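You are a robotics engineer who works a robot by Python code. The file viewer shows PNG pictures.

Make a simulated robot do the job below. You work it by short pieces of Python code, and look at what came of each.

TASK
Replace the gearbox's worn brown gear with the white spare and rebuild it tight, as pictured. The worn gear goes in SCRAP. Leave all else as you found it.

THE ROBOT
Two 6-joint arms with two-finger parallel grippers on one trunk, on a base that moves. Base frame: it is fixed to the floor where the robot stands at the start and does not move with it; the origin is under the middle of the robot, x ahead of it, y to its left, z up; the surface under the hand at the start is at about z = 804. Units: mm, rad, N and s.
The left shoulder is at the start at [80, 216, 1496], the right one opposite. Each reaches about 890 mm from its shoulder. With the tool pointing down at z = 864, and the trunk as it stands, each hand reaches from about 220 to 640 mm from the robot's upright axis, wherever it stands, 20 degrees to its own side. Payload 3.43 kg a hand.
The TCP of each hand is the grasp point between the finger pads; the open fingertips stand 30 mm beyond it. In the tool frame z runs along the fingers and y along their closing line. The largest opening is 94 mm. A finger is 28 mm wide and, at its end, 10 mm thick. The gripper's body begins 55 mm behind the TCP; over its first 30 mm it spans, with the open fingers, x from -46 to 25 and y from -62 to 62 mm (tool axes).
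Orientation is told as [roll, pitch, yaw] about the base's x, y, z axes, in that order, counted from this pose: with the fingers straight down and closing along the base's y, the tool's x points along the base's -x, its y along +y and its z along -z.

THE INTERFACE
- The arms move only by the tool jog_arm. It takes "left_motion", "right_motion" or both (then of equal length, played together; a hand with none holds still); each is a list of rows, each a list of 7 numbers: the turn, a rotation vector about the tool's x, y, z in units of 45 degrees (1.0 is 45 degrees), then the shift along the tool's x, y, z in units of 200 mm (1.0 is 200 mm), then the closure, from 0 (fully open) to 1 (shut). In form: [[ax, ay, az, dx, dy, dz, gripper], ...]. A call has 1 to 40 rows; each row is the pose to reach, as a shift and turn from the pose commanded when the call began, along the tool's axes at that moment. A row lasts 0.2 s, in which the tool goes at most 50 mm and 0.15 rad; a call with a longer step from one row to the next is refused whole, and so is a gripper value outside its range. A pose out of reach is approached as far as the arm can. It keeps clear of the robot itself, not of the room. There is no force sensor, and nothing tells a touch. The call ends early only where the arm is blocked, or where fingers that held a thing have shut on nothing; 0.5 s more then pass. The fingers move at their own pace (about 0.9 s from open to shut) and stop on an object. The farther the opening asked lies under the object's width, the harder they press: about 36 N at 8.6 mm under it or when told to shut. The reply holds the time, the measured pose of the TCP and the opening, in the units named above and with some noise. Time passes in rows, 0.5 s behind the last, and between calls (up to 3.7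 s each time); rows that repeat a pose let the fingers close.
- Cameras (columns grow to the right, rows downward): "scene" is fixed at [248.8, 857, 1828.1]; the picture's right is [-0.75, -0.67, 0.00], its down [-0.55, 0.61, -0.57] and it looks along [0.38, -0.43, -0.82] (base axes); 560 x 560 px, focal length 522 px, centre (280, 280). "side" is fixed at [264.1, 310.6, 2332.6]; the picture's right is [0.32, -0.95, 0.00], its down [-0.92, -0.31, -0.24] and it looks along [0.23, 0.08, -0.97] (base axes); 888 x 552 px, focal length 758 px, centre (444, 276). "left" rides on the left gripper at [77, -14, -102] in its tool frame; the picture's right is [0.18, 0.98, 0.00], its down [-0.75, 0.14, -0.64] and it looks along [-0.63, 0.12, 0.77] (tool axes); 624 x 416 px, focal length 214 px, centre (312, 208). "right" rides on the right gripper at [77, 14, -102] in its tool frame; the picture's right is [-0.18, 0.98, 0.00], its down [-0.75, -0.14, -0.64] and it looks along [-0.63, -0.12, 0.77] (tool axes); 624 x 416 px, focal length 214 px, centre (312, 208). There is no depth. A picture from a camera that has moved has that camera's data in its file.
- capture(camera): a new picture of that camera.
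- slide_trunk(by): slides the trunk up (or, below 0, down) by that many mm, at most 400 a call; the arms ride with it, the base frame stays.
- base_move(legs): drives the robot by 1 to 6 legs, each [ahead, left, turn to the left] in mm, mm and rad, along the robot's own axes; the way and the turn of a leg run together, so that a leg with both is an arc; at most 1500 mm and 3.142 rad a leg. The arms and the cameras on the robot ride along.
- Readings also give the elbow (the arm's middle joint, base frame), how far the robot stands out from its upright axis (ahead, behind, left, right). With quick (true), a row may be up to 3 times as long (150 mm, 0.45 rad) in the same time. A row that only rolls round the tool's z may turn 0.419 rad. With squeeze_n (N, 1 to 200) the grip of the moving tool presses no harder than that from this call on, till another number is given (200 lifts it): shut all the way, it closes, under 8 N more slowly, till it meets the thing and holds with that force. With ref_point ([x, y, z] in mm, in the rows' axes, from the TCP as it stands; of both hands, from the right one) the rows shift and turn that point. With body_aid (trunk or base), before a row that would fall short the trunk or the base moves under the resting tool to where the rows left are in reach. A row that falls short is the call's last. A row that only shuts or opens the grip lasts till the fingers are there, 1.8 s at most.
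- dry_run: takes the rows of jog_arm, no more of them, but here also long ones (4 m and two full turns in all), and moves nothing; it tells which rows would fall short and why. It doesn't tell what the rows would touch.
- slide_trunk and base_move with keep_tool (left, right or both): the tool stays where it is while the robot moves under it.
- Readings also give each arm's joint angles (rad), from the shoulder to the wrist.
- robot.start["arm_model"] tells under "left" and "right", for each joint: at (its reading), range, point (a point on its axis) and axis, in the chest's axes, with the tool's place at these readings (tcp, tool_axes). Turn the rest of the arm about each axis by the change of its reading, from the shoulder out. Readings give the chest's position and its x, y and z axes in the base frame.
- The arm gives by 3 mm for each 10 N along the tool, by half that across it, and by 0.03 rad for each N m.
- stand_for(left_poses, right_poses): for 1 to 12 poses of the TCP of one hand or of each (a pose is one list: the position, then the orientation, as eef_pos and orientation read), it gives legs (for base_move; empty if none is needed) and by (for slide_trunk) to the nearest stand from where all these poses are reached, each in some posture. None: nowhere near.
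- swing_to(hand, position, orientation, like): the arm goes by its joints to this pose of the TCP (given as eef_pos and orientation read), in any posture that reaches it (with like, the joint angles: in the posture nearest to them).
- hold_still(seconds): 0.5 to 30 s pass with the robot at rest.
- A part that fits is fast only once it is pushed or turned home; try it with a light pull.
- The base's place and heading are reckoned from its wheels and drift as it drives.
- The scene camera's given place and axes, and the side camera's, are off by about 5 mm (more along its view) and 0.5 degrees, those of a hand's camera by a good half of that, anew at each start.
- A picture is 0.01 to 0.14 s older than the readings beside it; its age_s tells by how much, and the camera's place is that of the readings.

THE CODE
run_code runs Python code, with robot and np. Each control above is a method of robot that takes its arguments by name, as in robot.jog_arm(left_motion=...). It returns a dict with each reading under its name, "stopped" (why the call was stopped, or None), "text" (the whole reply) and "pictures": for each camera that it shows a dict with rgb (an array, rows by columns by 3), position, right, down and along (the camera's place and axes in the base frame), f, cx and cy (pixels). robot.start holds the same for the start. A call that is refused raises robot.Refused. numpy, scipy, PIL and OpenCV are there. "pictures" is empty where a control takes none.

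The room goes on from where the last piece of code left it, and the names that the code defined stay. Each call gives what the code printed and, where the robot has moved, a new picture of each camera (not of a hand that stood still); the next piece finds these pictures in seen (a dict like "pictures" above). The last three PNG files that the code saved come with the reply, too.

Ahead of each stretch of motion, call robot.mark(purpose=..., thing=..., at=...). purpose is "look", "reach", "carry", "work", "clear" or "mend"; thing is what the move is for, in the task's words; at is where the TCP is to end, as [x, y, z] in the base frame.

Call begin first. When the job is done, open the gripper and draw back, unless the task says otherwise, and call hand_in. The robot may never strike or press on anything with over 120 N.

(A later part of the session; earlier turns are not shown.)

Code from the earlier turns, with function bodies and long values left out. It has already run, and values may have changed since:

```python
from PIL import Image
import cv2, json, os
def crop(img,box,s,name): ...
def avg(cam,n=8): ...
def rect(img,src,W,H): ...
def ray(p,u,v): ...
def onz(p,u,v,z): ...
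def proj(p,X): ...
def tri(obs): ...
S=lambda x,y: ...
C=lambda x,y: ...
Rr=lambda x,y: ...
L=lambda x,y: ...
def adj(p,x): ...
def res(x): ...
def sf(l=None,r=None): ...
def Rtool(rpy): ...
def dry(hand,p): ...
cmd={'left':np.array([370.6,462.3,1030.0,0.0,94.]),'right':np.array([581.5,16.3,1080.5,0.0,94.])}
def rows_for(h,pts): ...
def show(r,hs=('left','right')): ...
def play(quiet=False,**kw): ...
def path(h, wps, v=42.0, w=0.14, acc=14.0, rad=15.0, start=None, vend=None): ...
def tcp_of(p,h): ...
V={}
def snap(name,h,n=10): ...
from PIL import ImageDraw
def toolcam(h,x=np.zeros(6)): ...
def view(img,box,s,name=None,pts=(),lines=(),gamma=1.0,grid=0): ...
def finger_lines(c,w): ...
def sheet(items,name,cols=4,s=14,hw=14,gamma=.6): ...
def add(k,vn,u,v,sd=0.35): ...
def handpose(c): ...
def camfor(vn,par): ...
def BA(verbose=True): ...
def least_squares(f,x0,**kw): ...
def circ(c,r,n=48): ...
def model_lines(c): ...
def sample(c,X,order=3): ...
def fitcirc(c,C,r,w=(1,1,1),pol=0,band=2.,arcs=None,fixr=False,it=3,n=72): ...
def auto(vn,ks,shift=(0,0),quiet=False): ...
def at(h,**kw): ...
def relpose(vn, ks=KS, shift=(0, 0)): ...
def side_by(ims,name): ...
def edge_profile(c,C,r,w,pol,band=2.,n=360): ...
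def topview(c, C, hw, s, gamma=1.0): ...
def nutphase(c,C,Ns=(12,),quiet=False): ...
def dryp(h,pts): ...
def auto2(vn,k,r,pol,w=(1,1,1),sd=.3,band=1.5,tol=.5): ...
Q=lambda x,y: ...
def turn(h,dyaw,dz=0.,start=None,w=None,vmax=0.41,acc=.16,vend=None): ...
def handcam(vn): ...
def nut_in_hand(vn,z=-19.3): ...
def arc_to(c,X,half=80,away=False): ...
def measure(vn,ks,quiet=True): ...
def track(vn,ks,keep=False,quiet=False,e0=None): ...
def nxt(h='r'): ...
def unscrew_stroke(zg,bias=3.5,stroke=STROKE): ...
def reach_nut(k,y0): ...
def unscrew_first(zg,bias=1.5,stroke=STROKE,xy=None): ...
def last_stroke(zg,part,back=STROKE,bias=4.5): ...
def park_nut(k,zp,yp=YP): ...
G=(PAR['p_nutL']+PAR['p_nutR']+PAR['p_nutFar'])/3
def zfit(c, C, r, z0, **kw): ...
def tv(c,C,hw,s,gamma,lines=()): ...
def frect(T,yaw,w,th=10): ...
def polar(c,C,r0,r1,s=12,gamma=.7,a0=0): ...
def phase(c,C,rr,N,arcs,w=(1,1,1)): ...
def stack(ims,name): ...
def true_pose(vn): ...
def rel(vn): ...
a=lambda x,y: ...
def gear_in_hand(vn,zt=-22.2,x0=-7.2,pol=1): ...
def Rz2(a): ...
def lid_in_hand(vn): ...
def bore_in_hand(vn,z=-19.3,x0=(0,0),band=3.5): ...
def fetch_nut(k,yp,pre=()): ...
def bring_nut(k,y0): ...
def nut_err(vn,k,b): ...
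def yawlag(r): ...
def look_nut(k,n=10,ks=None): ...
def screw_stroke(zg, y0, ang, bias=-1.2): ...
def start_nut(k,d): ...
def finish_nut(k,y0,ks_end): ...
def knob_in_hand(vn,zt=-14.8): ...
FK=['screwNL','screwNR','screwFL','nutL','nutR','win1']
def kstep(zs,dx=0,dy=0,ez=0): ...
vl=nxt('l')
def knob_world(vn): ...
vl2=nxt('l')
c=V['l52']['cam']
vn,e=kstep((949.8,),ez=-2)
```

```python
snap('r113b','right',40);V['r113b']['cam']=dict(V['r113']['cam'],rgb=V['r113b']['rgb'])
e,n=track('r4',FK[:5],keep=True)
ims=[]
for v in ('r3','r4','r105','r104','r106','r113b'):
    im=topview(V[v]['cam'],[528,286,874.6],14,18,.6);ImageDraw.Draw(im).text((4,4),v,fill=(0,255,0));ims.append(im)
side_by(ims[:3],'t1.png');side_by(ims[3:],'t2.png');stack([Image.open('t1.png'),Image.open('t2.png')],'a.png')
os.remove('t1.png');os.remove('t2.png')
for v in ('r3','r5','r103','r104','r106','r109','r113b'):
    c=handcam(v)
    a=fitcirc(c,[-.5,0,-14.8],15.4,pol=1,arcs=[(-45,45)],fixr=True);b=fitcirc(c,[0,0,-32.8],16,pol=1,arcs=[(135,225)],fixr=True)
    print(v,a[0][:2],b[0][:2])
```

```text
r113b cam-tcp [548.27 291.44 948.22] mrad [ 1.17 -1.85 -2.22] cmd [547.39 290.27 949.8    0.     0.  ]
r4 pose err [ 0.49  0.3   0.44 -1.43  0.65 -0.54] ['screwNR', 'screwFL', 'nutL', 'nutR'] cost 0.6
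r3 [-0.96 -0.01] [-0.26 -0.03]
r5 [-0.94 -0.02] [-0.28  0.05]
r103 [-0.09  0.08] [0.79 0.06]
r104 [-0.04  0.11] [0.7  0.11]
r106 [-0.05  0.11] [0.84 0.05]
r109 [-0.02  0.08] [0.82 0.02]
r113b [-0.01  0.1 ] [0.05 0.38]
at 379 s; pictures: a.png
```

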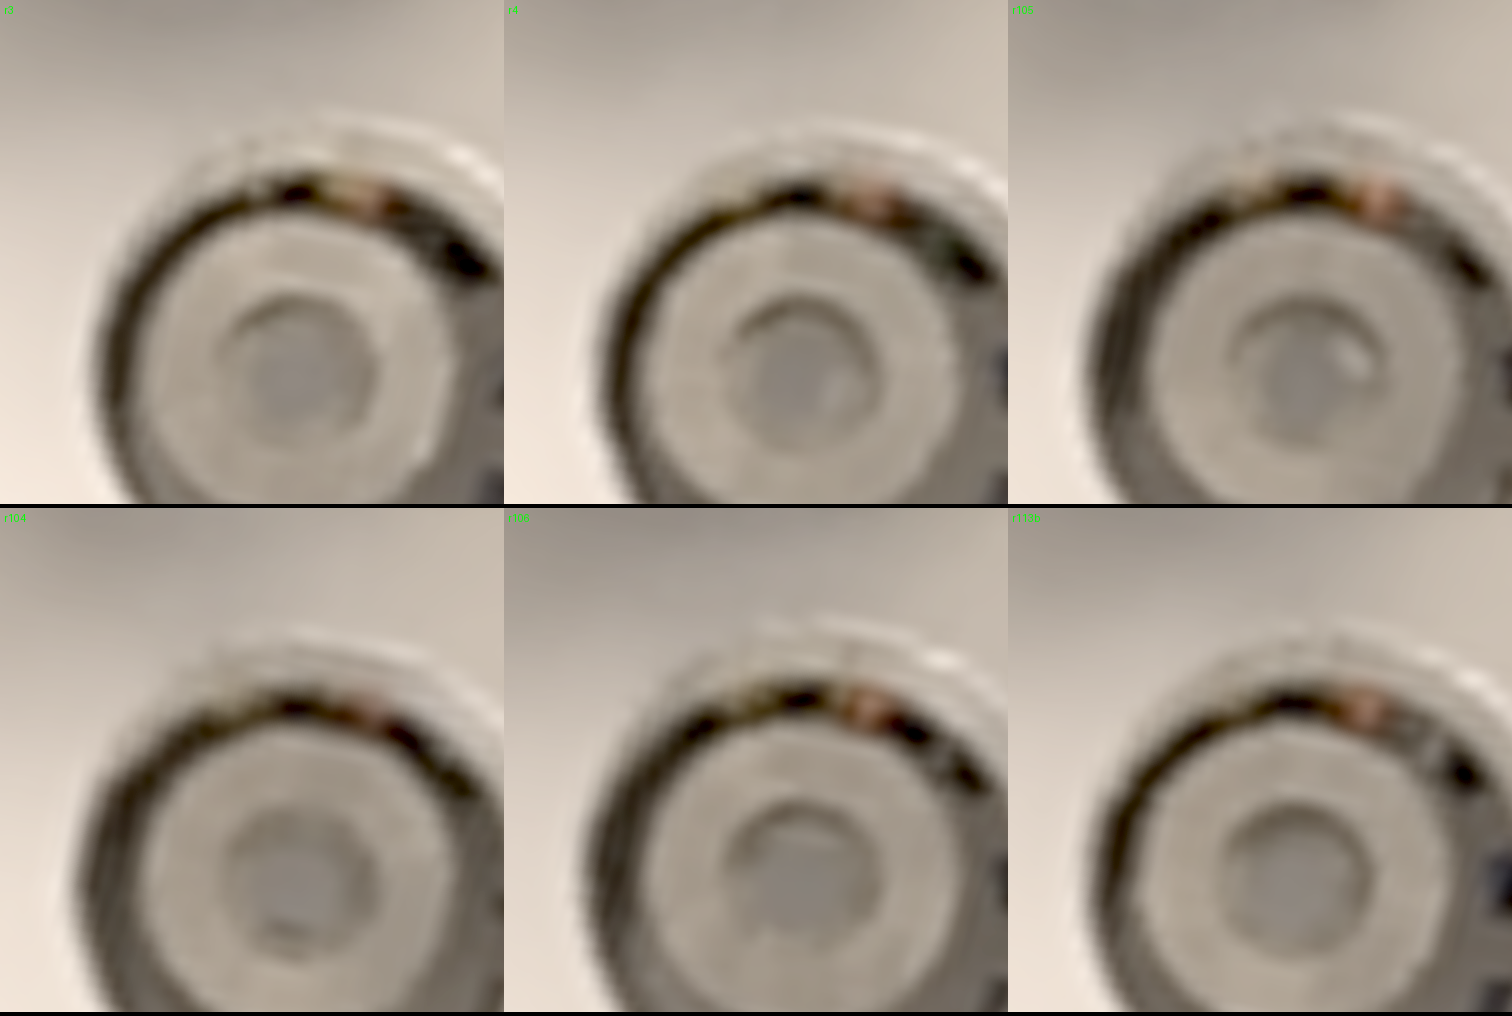

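```python
print(cmd)
print(sorted(V.keys(), key=lambda s:(s[0], int(''.join(c for c in s if c.isdigit()) or 0)))[-25:])
from PIL import Image
for cam in ['scene','side','right']:
    r = robot.capture(camera=cam)
    Image.fromarray(r['pictures'][cam]['rgb']).save(f'/tmp/now_{cam}.png')
print(r['text'])
```

```text
{'left': array([520.  , 570.  , 978.  ,  -0.26,  94.  ]), 'right': array([547.39, 290.27, 949.8 ,   0.  ,   0.  ])}
['r99', 'r100', 'r101', 'r102', 'r103', 'r104', 'r105', 'r106', 'r108', 'r109', 'r110', 'r111', 'r111b', 'r113', 'r113b', 'scene0', 'side0', 'side1', 'scene1', 'scene2', 'side2', 'side3', 'scene3', 'side4', 'scene4']
taken
at 379 s; pictures: now_scene.png, now_side.png, now_right.png
```

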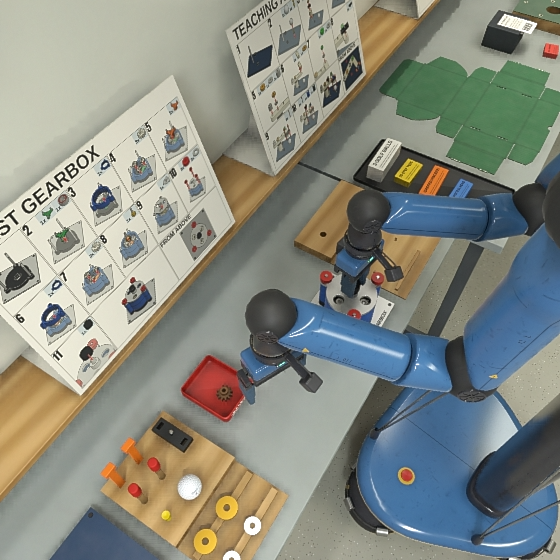

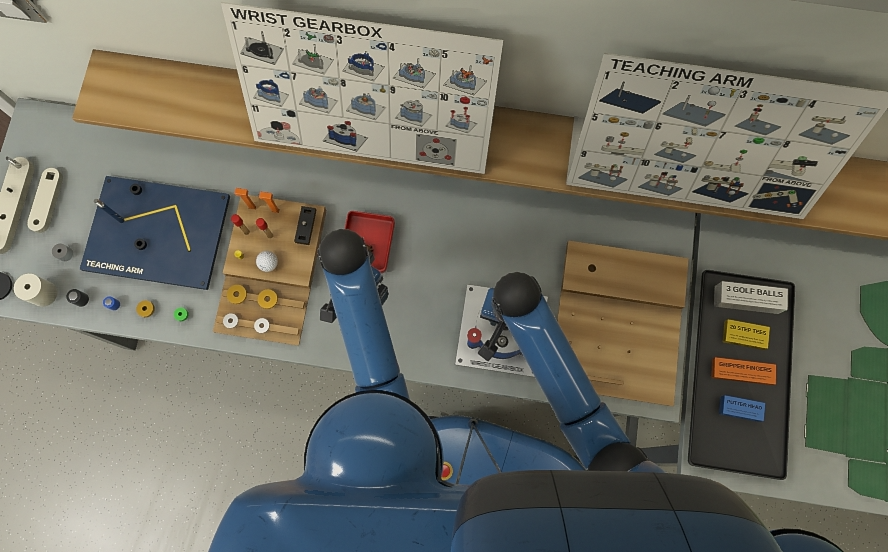

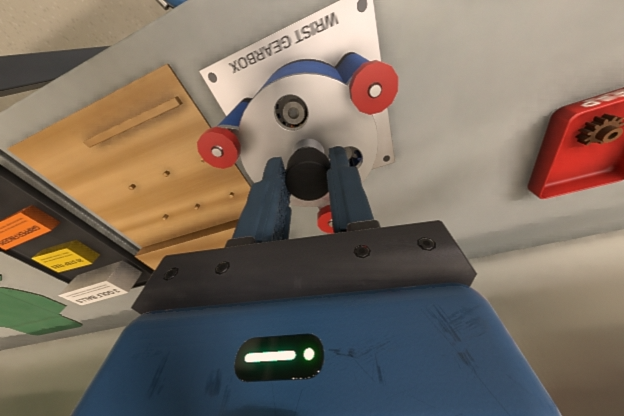

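```python
snap('scene5','scene',16)
view(V['scene5']['rgb'],(50,290,170,390),8,'/tmp/a.png')
snap('side5','side',16)
view(V['side5']['rgb'],(240,95,400,165),7,'/tmp/b.png')
vn=nxt('l'); snap(vn,'left',16); print(vn)
view(V[vn]['rgb'],(0,110,130,250),7,'/tmp/c.png',gamma=0.7)
```

```text
l114 cam-tcp [521.81 572.02 977.32] mrad [  -1.71    0.59 -259.46] cmd [520.   570.   978.    -0.26  94.  ]
l114
at 379 s; pictures: a.png, b.png, c.png
```

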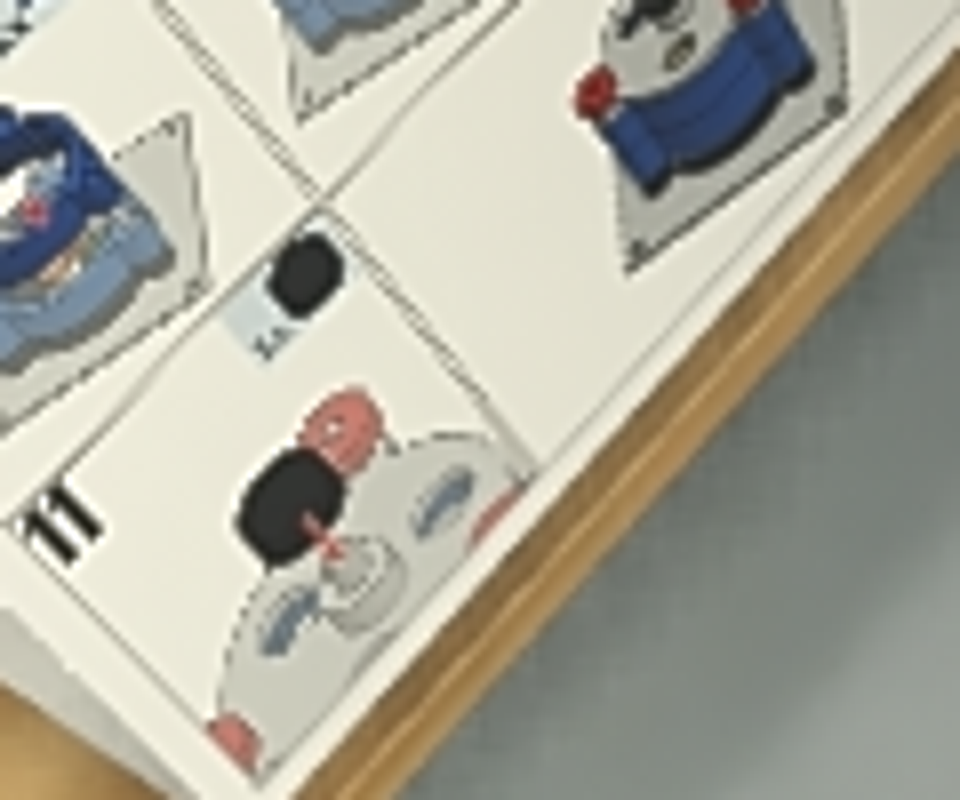

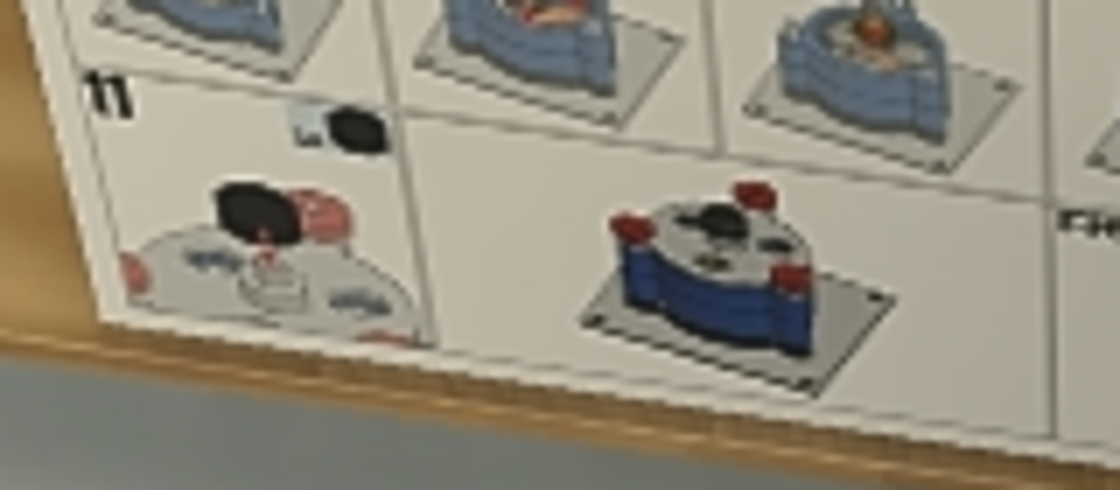

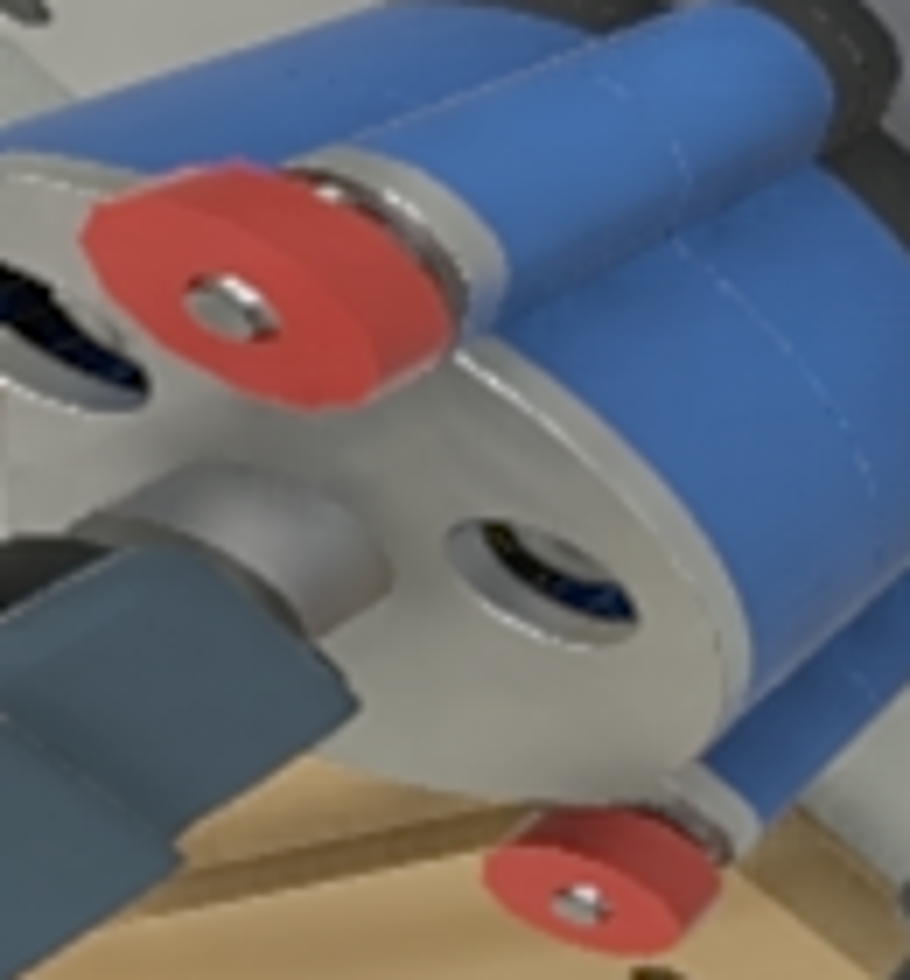

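```python
robot.mark(purpose='work', thing='black knob', at=[547.4,290.3,953.0])
vn,e=kstep([953.0])
print(knob_world(vn))
vl=nxt('l'); snap(vl,'left',16)
side_by([view(V['r113']['rgb'],(240,70,400,220),5,gamma=0.6),view(V[vn]['rgb'],(240,70,400,220),5,gamma=0.6)],'/tmp/a.png')
side_by([view(V['l114']['rgb'],(0,140,100,240),7,gamma=0.6),view(V[vl]['rgb'],(0,140,100,240),7,gamma=0.6)],'/tmp/b.png')
```

```text
t=379.6 right cmd [547.39 290.27 953.     0.     0.  ] pos [548.2, 290.2, 951.3] err [ 0.81 -0.07 -1.7 ] ori [0.001, -0.001, -0.002] w 30.7 q7 0.84 stop None
r115 cam-tcp [547.84 290.46 951.32] mrad [ 0.23 -1.61 -2.09] cmd [547.39 290.27 953.     0.     0.  ]
r115 pose err [ 0.67  0.33 -1.34  1.02 -2.05 -2.53] ['screwNL', 'screwNR', 'screwFL', 'nutL', 'nutR', 'win1'] cost 2.1
   true [548.06 290.6  951.66  -0.01]
r115 knob top [-0.04  0.09] 0.90 bottom [-0.58  1.43] 0.68
(np.float64(934.0817036713482), np.float64(914.3989638541661))
l116 cam-tcp [521.81 572.12 977.32] mrad [  -1.76    0.58 -259.46] cmd [520.   570.   978.    -0.26  94.  ]
at 380 s; pictures: scene, side, a.png, b.png
```

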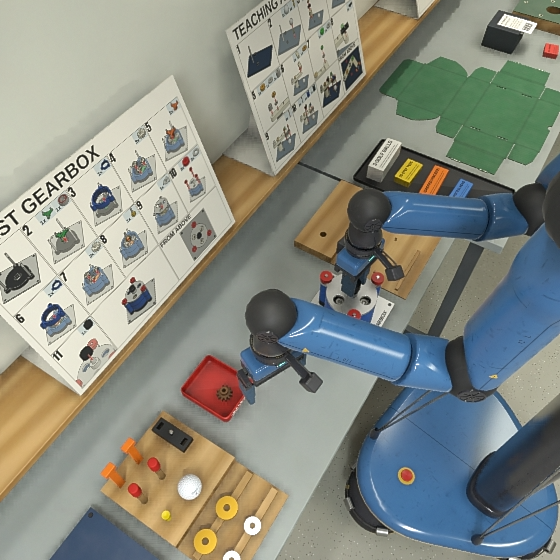

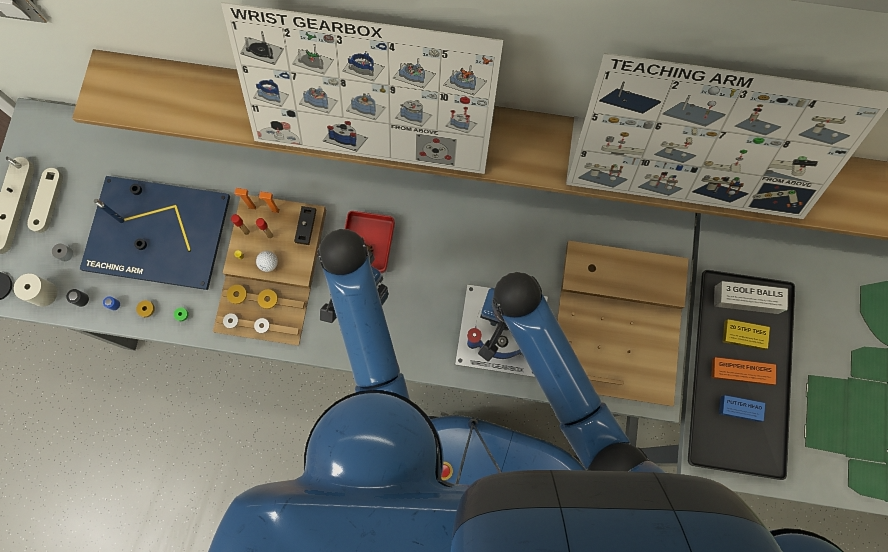

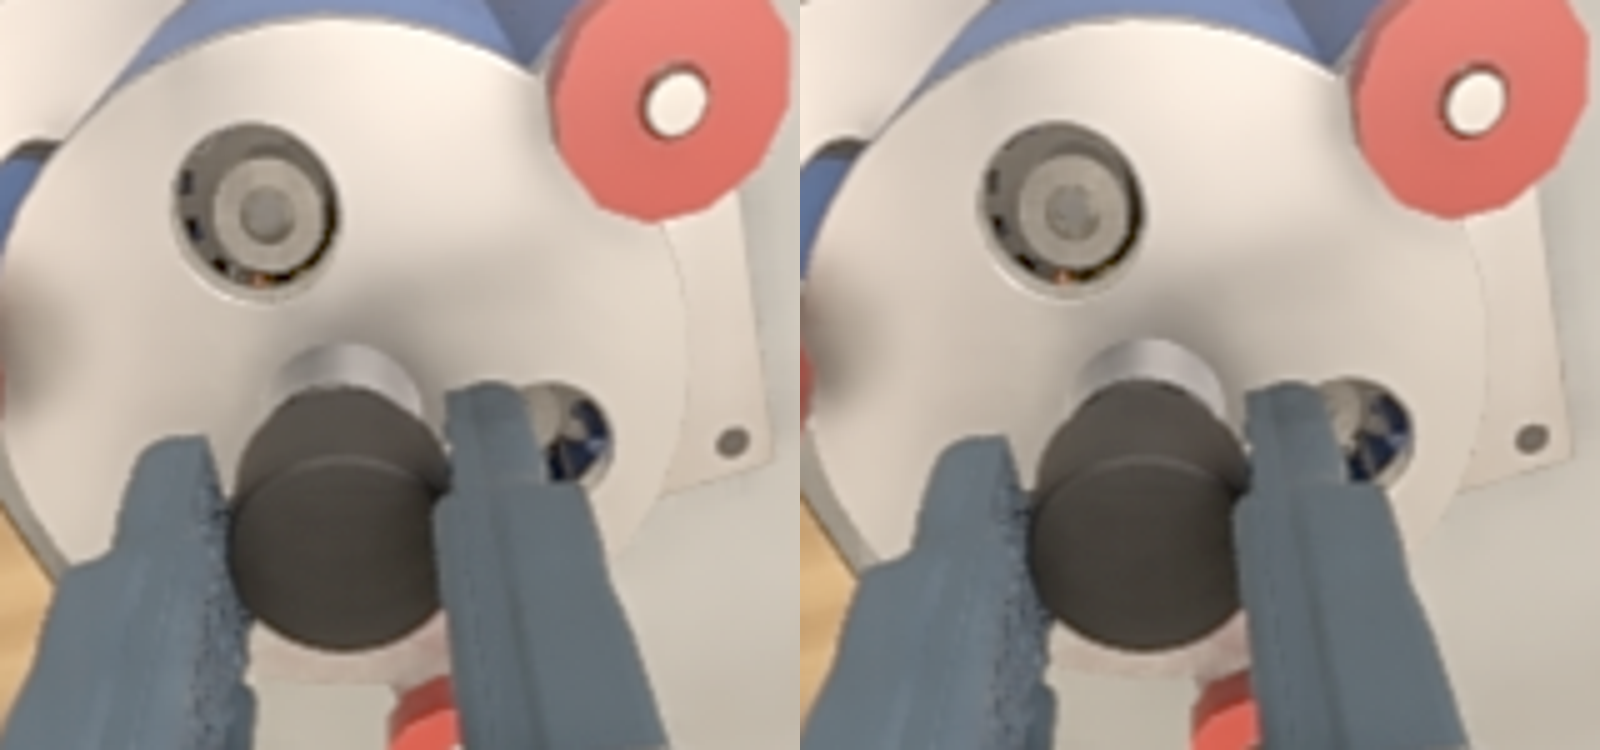

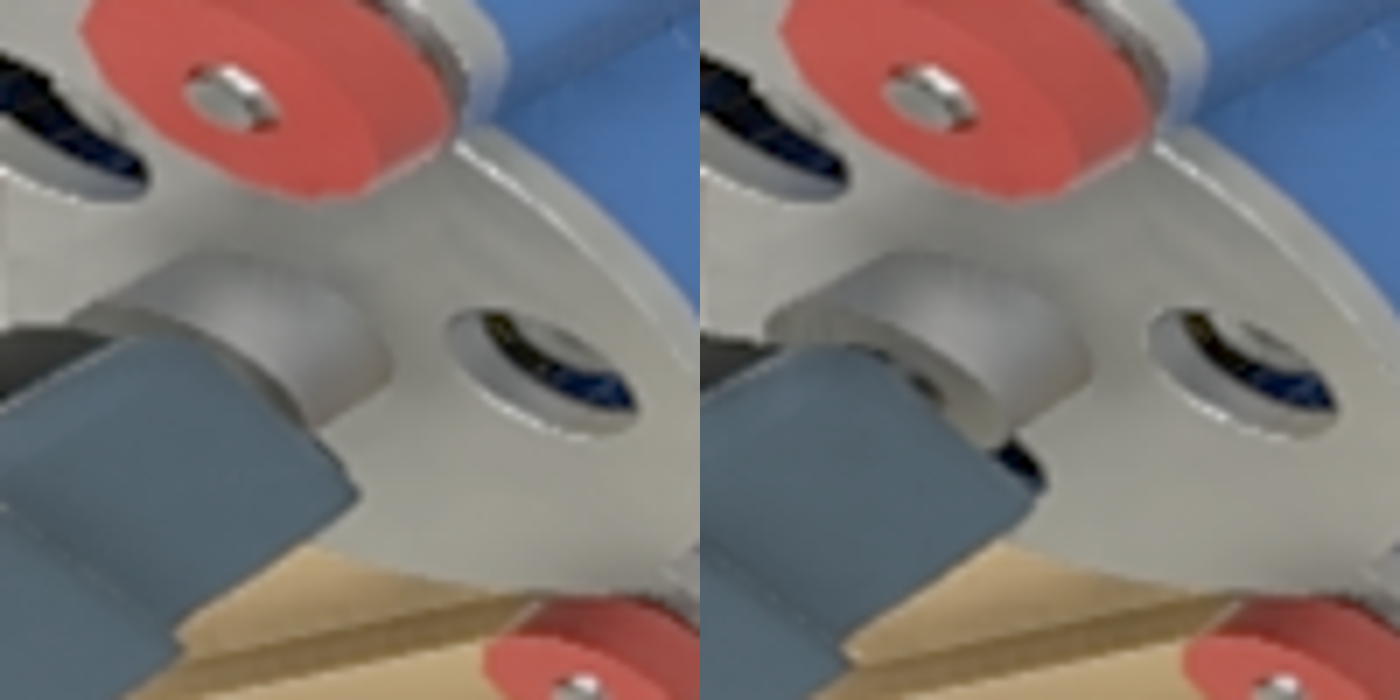

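```python
names=[k for k in V if k[0]=='r' and k[1:].rstrip('b').isdigit() and int(k[1:].rstrip('b'))>=103]
for k in names: print(k,V[k]['cmd'],V[k]['read'][0],V[k]['read'][2], knob_world(k))
print([k for k in V if k[0]=='l'][-8:])
ims=[view(V[k]['rgb'],(268,88,316,136),8,gamma=0.6) for k in ['r3','r106','r109','r110']]
side_by(ims,'/tmp/a.png')
ims=[view(V[k]['rgb'],(268,88,316,136),8,gamma=0.6) for k in ['r111','r113','r113b','r115']]
side_by(ims,'/tmp/b.png')
ls=[k for k in V if k[0]=='l'][-4:]
ims=[view(V[k]['rgb'],(56,176,96,212),10,gamma=0.6) for k in ls]
side_by(ims,'/tmp/c.png')
```

```text
Traceback (most recent call last):
  File "code92", line 3, in <module>
    for k in names: print(k,V[k]['cmd'],V[k]['read'][0],V[k]['read'][2], knob_world(k))
                                                                         ~~~~~~~~~~^^^
  File "code82", line 4, in knob_world
    c=V[vn]['cam'];return zfit(c,SH,15.4,929,pol=1,arcs=[(-60,60)],fixr=True,band=3)[0],zfit(c,SH,16,911,pol=1,arcs=[(130,230)],fixr=True,band=3)[0]
      ~~~~~^^^^^^^
KeyError: 'cam'
at 380 s; pictures: none, as the robot has not moved
```

```python
for k in names: print(k,V[k]['cmd'],V[k]['read'][0],V[k]['read'][2], knob_world(k) if 'cam' in V[k] else None)
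print([(k,V[k].get('cmd')) for k in V if k[0]=='l'][-8:])
ims=[view(V[k]['rgb'],(268,88,316,136),8,gamma=0.6) for k in ['r3','r106','r109','r110']]
side_by(ims,'/tmp/a.png')
ims=[view(V[k]['rgb'],(268,88,316,136),8,gamma=0.6) for k in ['r111','r113','r113b','r115']]
side_by(ims,'/tmp/b.png')
ls=[k for k in V if k[0]=='l'][-4:]
ims=[view(V[k]['rgb'],(56,176,96,212),10,gamma=0.6) for k in ls]
side_by(ims,'/tmp/c.png')
```

```text
r103 [626.89 -13.04 837.3    0.     0.  ] [628.6 -14.1 836.6] 30.8 None
r104 [547.24 290.17 959.5    0.     0.  ] [549.  289.3 959.7] 30.7 (np.float64(926.5705986718589), np.float64(914.1695048330695))
r105 [547.39 290.27 950.5    0.     0.  ] [549.4 290.5 949.1] 30.7 (np.float64(935.1736488402134), np.float64(915.3490836665313))
r106 [547.39 290.27 940.5    0.     0.  ] [549.2 291.2 943. ] 30.7 (np.float64(929.2015297156878), np.float64(912.3697617782314))
r108 [547.39 290.27 935.5    0.     0.  ] [550.  290.1 942.6] 30.7 (np.float64(928.0026674994106), np.float64(911.5512712985258))
r109 [547.39 290.27 932.3    0.     0.  ] [549.8 290.4 942.5] 30.7 (np.float64(928.0616865044834), np.float64(911.6393793161446))
r110 [547.39 290.27 946.     0.     0.  ] [548.1 289.3 944. ] 30.7 (np.float64(929.0370781433568), np.float64(911.6323882738867))
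r111 [547.39 290.27 947.8    0.     0.  ] [548.  289.5 946.8] 30.7 (np.float64(931.8066361267978), np.float64(913.9130908693522))
r111b [547.39 290.27 947.8    0.     0.  ] [548.  289.5 946.8] 30.7 None
r113 [547.39 290.27 949.8    0.     0.  ] [548.5 292.7 949.3] 30.7 (np.float64(934.6566109885954), np.float64(914.636775609952))
r113b [547.39 290.27 949.8    0.     0.  ] [548.5 292.7 949.3] 30.7 (np.float64(934.6613012562578), np.float64(914.5335721950877))
r115 [547.39 290.27 953.     0.     0.  ] [548.2 290.2 951.3] 30.7 (np.float64(934.0817036713482), np.float64(914.3989638541661))
[('l58', array([520.  , 570.  , 978.  ,  -0.26,  94.  ])), ('l60', array([520.  , 570.  , 978.  ,  -0.26,  94.  ])), ('l65', array([520.  , 570.  , 978.  ,  -0.26,  94.  ])), ('l83', array([520.  , 570.  , 978.  ,  -0.26,  94.  ])), ('l107', array([520.  , 570.  , 978.  ,  -0.26,  94.  ])), ('l112', array([520.  , 570.  , 978.  ,  -0.26,  94.  ])), ('l114', array([520.  , 570.  , 978.  ,  -0.26,  94.  ])), ('l116', array([520.  , 570.  , 978.  ,  -0.26,  94.  ]))]
at 380 s; pictures: a.png, b.png, c.png
```

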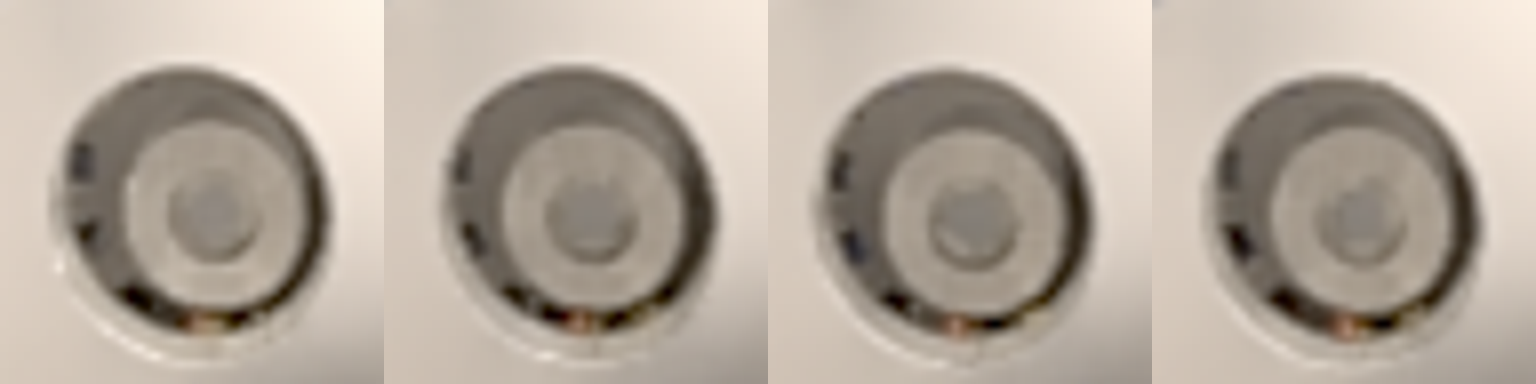

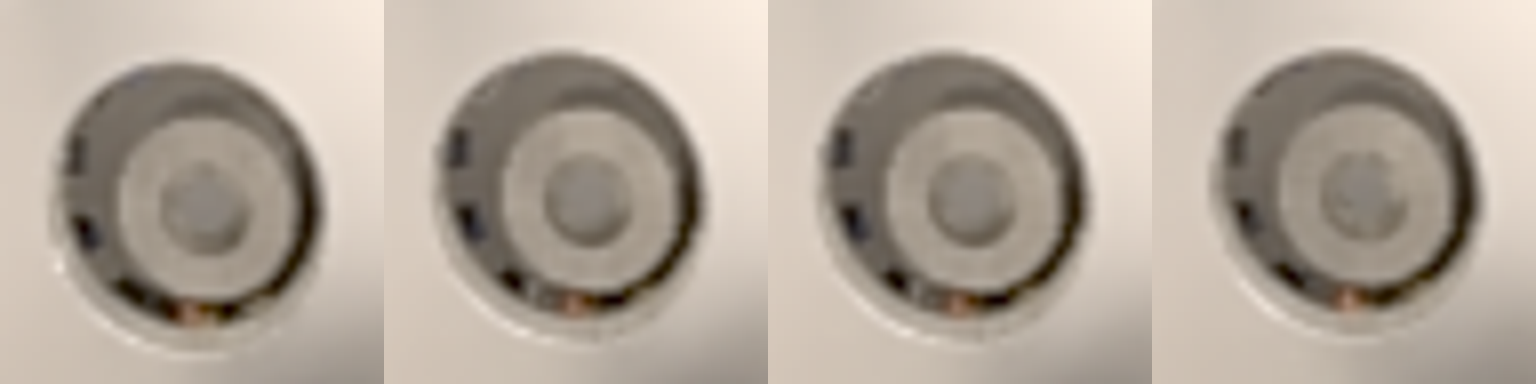

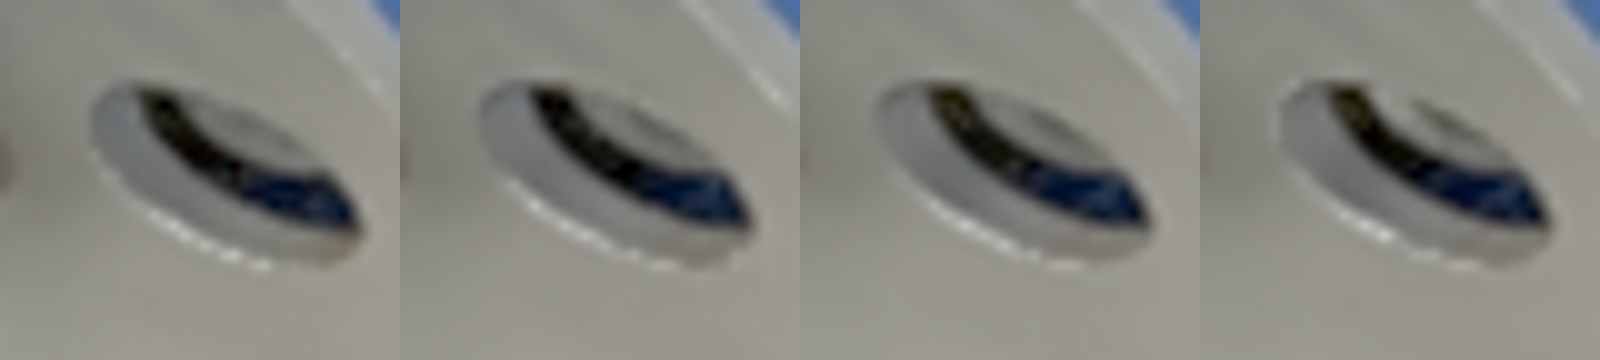

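```python
from scipy.ndimage import map_coordinates, gaussian_filter1d
ks=['r3','r4','r103','r104','r105','r106','r108','r109','r110','r111','r113','r115']
ks=[k for k in ks if k in V]
for k in ks:
    g=V[k]['rgb'].astype(float).mean(2)
    p=g[135:210,305:312].mean(1)
    d=np.gradient(p)
    def pk(a,b,s):
        i=a-135+np.argmax(s*d[a-135:b-135]); y0,y1,y2=s*d[i-1:i+2]; return 135+i+0.5*(y0-y2)/(y0-2*y1+y2)
    i=155-135+np.argmax(p[155-135:168-135]); y0,y1,y2=p[i-1:i+2]; hi=135+i+0.5*(y0-y2)/(y0-2*y1+y2)
    print(k,V[k]['cmd'],'bottom near %.2f'%pk(140,152,-1),'chamfer %.2f'%hi,'top far %.2f'%pk(194,206,1))
side_by([view(V[k]['rgb'],(280,135,340,210),6,gamma=0.5) for k in ['r3','r103','r104','r105']],'/tmp/a.png')
side_by([view(V[k]['rgb'],(280,135,340,210),6,gamma=0.5) for k in ['r106','r109','r113','r115']],'/tmp/b.png')
```

```text
r3 [548.6 289.6 943.    0.    0. ] bottom near 146.54 chamfer 159.54 top far 199.08
r4 [548.6 289.6 952.    0.    0. ] bottom near 143.71 chamfer 159.42 top far 199.07
r103 [626.89 -13.04 837.3    0.     0.  ] bottom near 147.83 chamfer 161.13 top far 200.04
r104 [547.24 290.17 959.5    0.     0.  ] bottom near 140.76 chamfer 161.05 top far 200.07
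r105 [547.39 290.27 950.5    0.     0.  ] bottom near 147.50 chamfer 161.08 top far 200.07
r106 [547.39 290.27 940.5    0.     0.  ] bottom near 147.91 chamfer 161.17 top far 200.07
r108 [547.39 290.27 935.5    0.     0.  ] bottom near 147.88 chamfer 161.26 top far 200.07
r109 [547.39 290.27 932.3    0.     0.  ] bottom near 147.91 chamfer 161.31 top far 200.09
r110 [547.39 290.27 946.     0.     0.  ] bottom near 147.93 chamfer 161.29 top far 200.09
r111 [547.39 290.27 947.8    0.     0.  ] bottom near 147.99 chamfer 161.29 top far 200.09
r113 [547.39 290.27 949.8    0.     0.  ] bottom near 146.68 chamfer 161.33 top far 200.09
r115 [547.39 290.27 953.     0.     0.  ] bottom near 145.26 chamfer 161.21 top far 200.09
at 380 s; pictures: a.png, b.png
```

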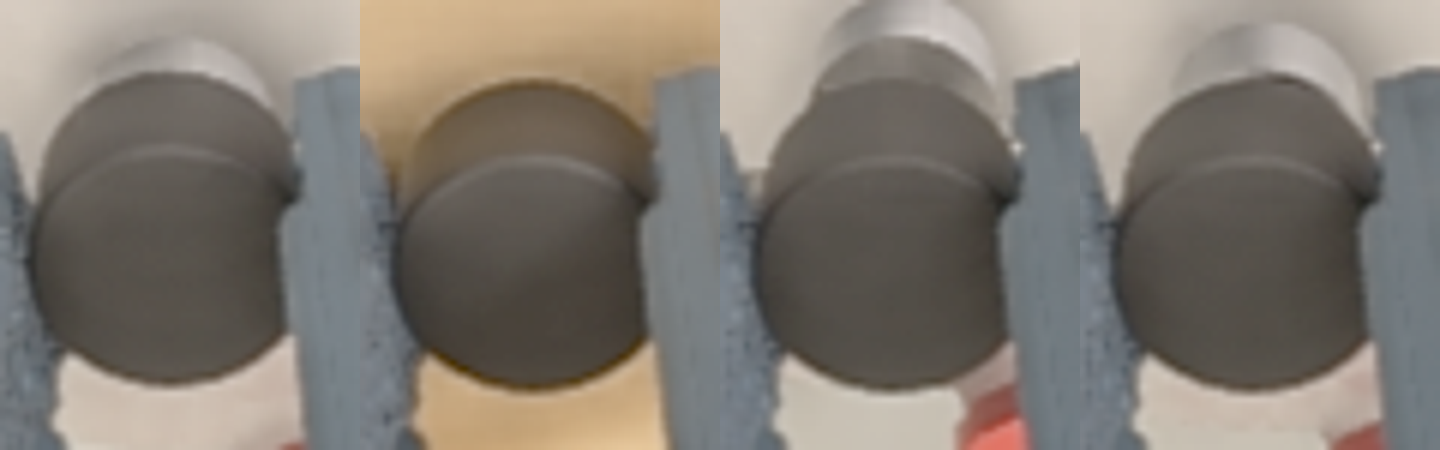

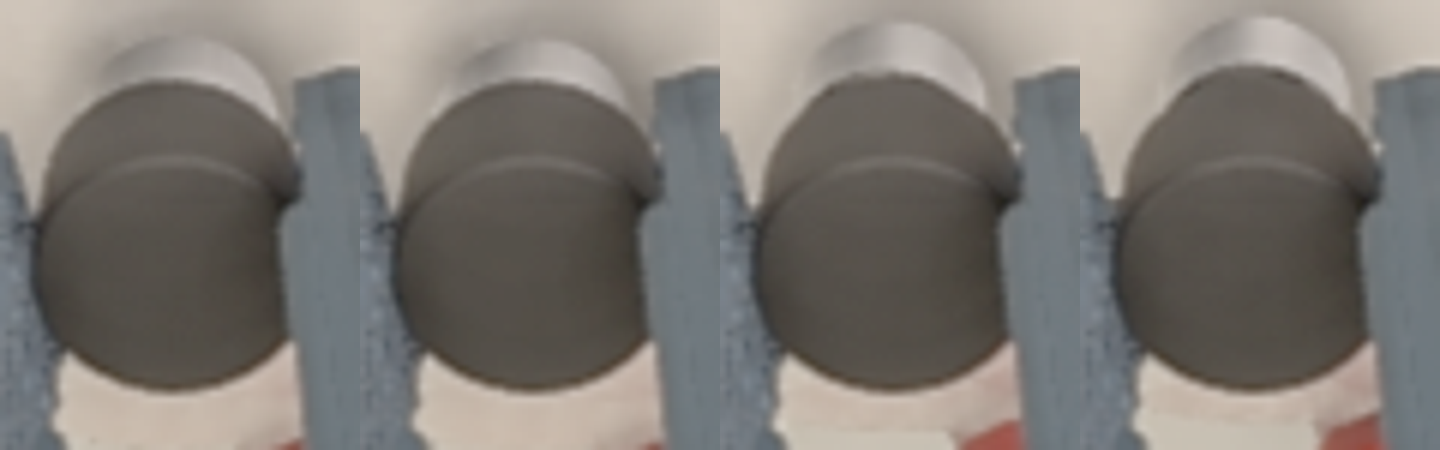

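```python
robot.mark(purpose='work', thing='black knob', at=[546.9,290.0,963.0])
play(right=[at('right',z=958.5,x=547.2),at('right',z=963,x=546.9,y=290.0)])
vn=nxt();snap(vn,'right',12);e,n=track(vn,FK,e0=[.7,0,-1,0,0,0]);print('   true',true_pose(vn)[0])
vl=nxt('l'); snap(vl,'left',16)
side_by([view(V['r104']['rgb'],(240,70,400,220),5,gamma=0.6),view(V[vn]['rgb'],(240,70,400,220),5,gamma=0.6)],'/tmp/a.png')
side_by([view(V['l116']['rgb'],(0,140,100,240),7,gamma=0.6),view(V[vl]['rgb'],(0,140,100,240),7,gamma=0.6)],'/tmp/b.png')
```

```text
t=380.2 right cmd [546.9 290.  963.    0.    0. ] pos [548.5, 290.8, 962.0] err [ 1.6  0.8 -1. ] ori [0.001, -0.001, -0.002] w 30.7 q7 0.84 stop None
r117 cam-tcp [548.38 289.91 962.31] mrad [ 3.93 -2.09 -2.51] cmd [546.9 290.  963.    0.    0. ]
r117 pose err [ 0.79  0.24 -1.23  1.13 -2.38 -2.42] ['screwNL', 'screwNR', 'screwFL', 'nutL', 'nutR', 'win1'] cost 2.6
   true [547.69 290.24 961.77  -0.01]
l118 cam-tcp [521.71 572.12 977.32] mrad [  -1.76    0.58 -259.46] cmd [520.   570.   978.    -0.26  94.  ]
at 380 s; pictures: scene, right, side, a.png, b.png
```

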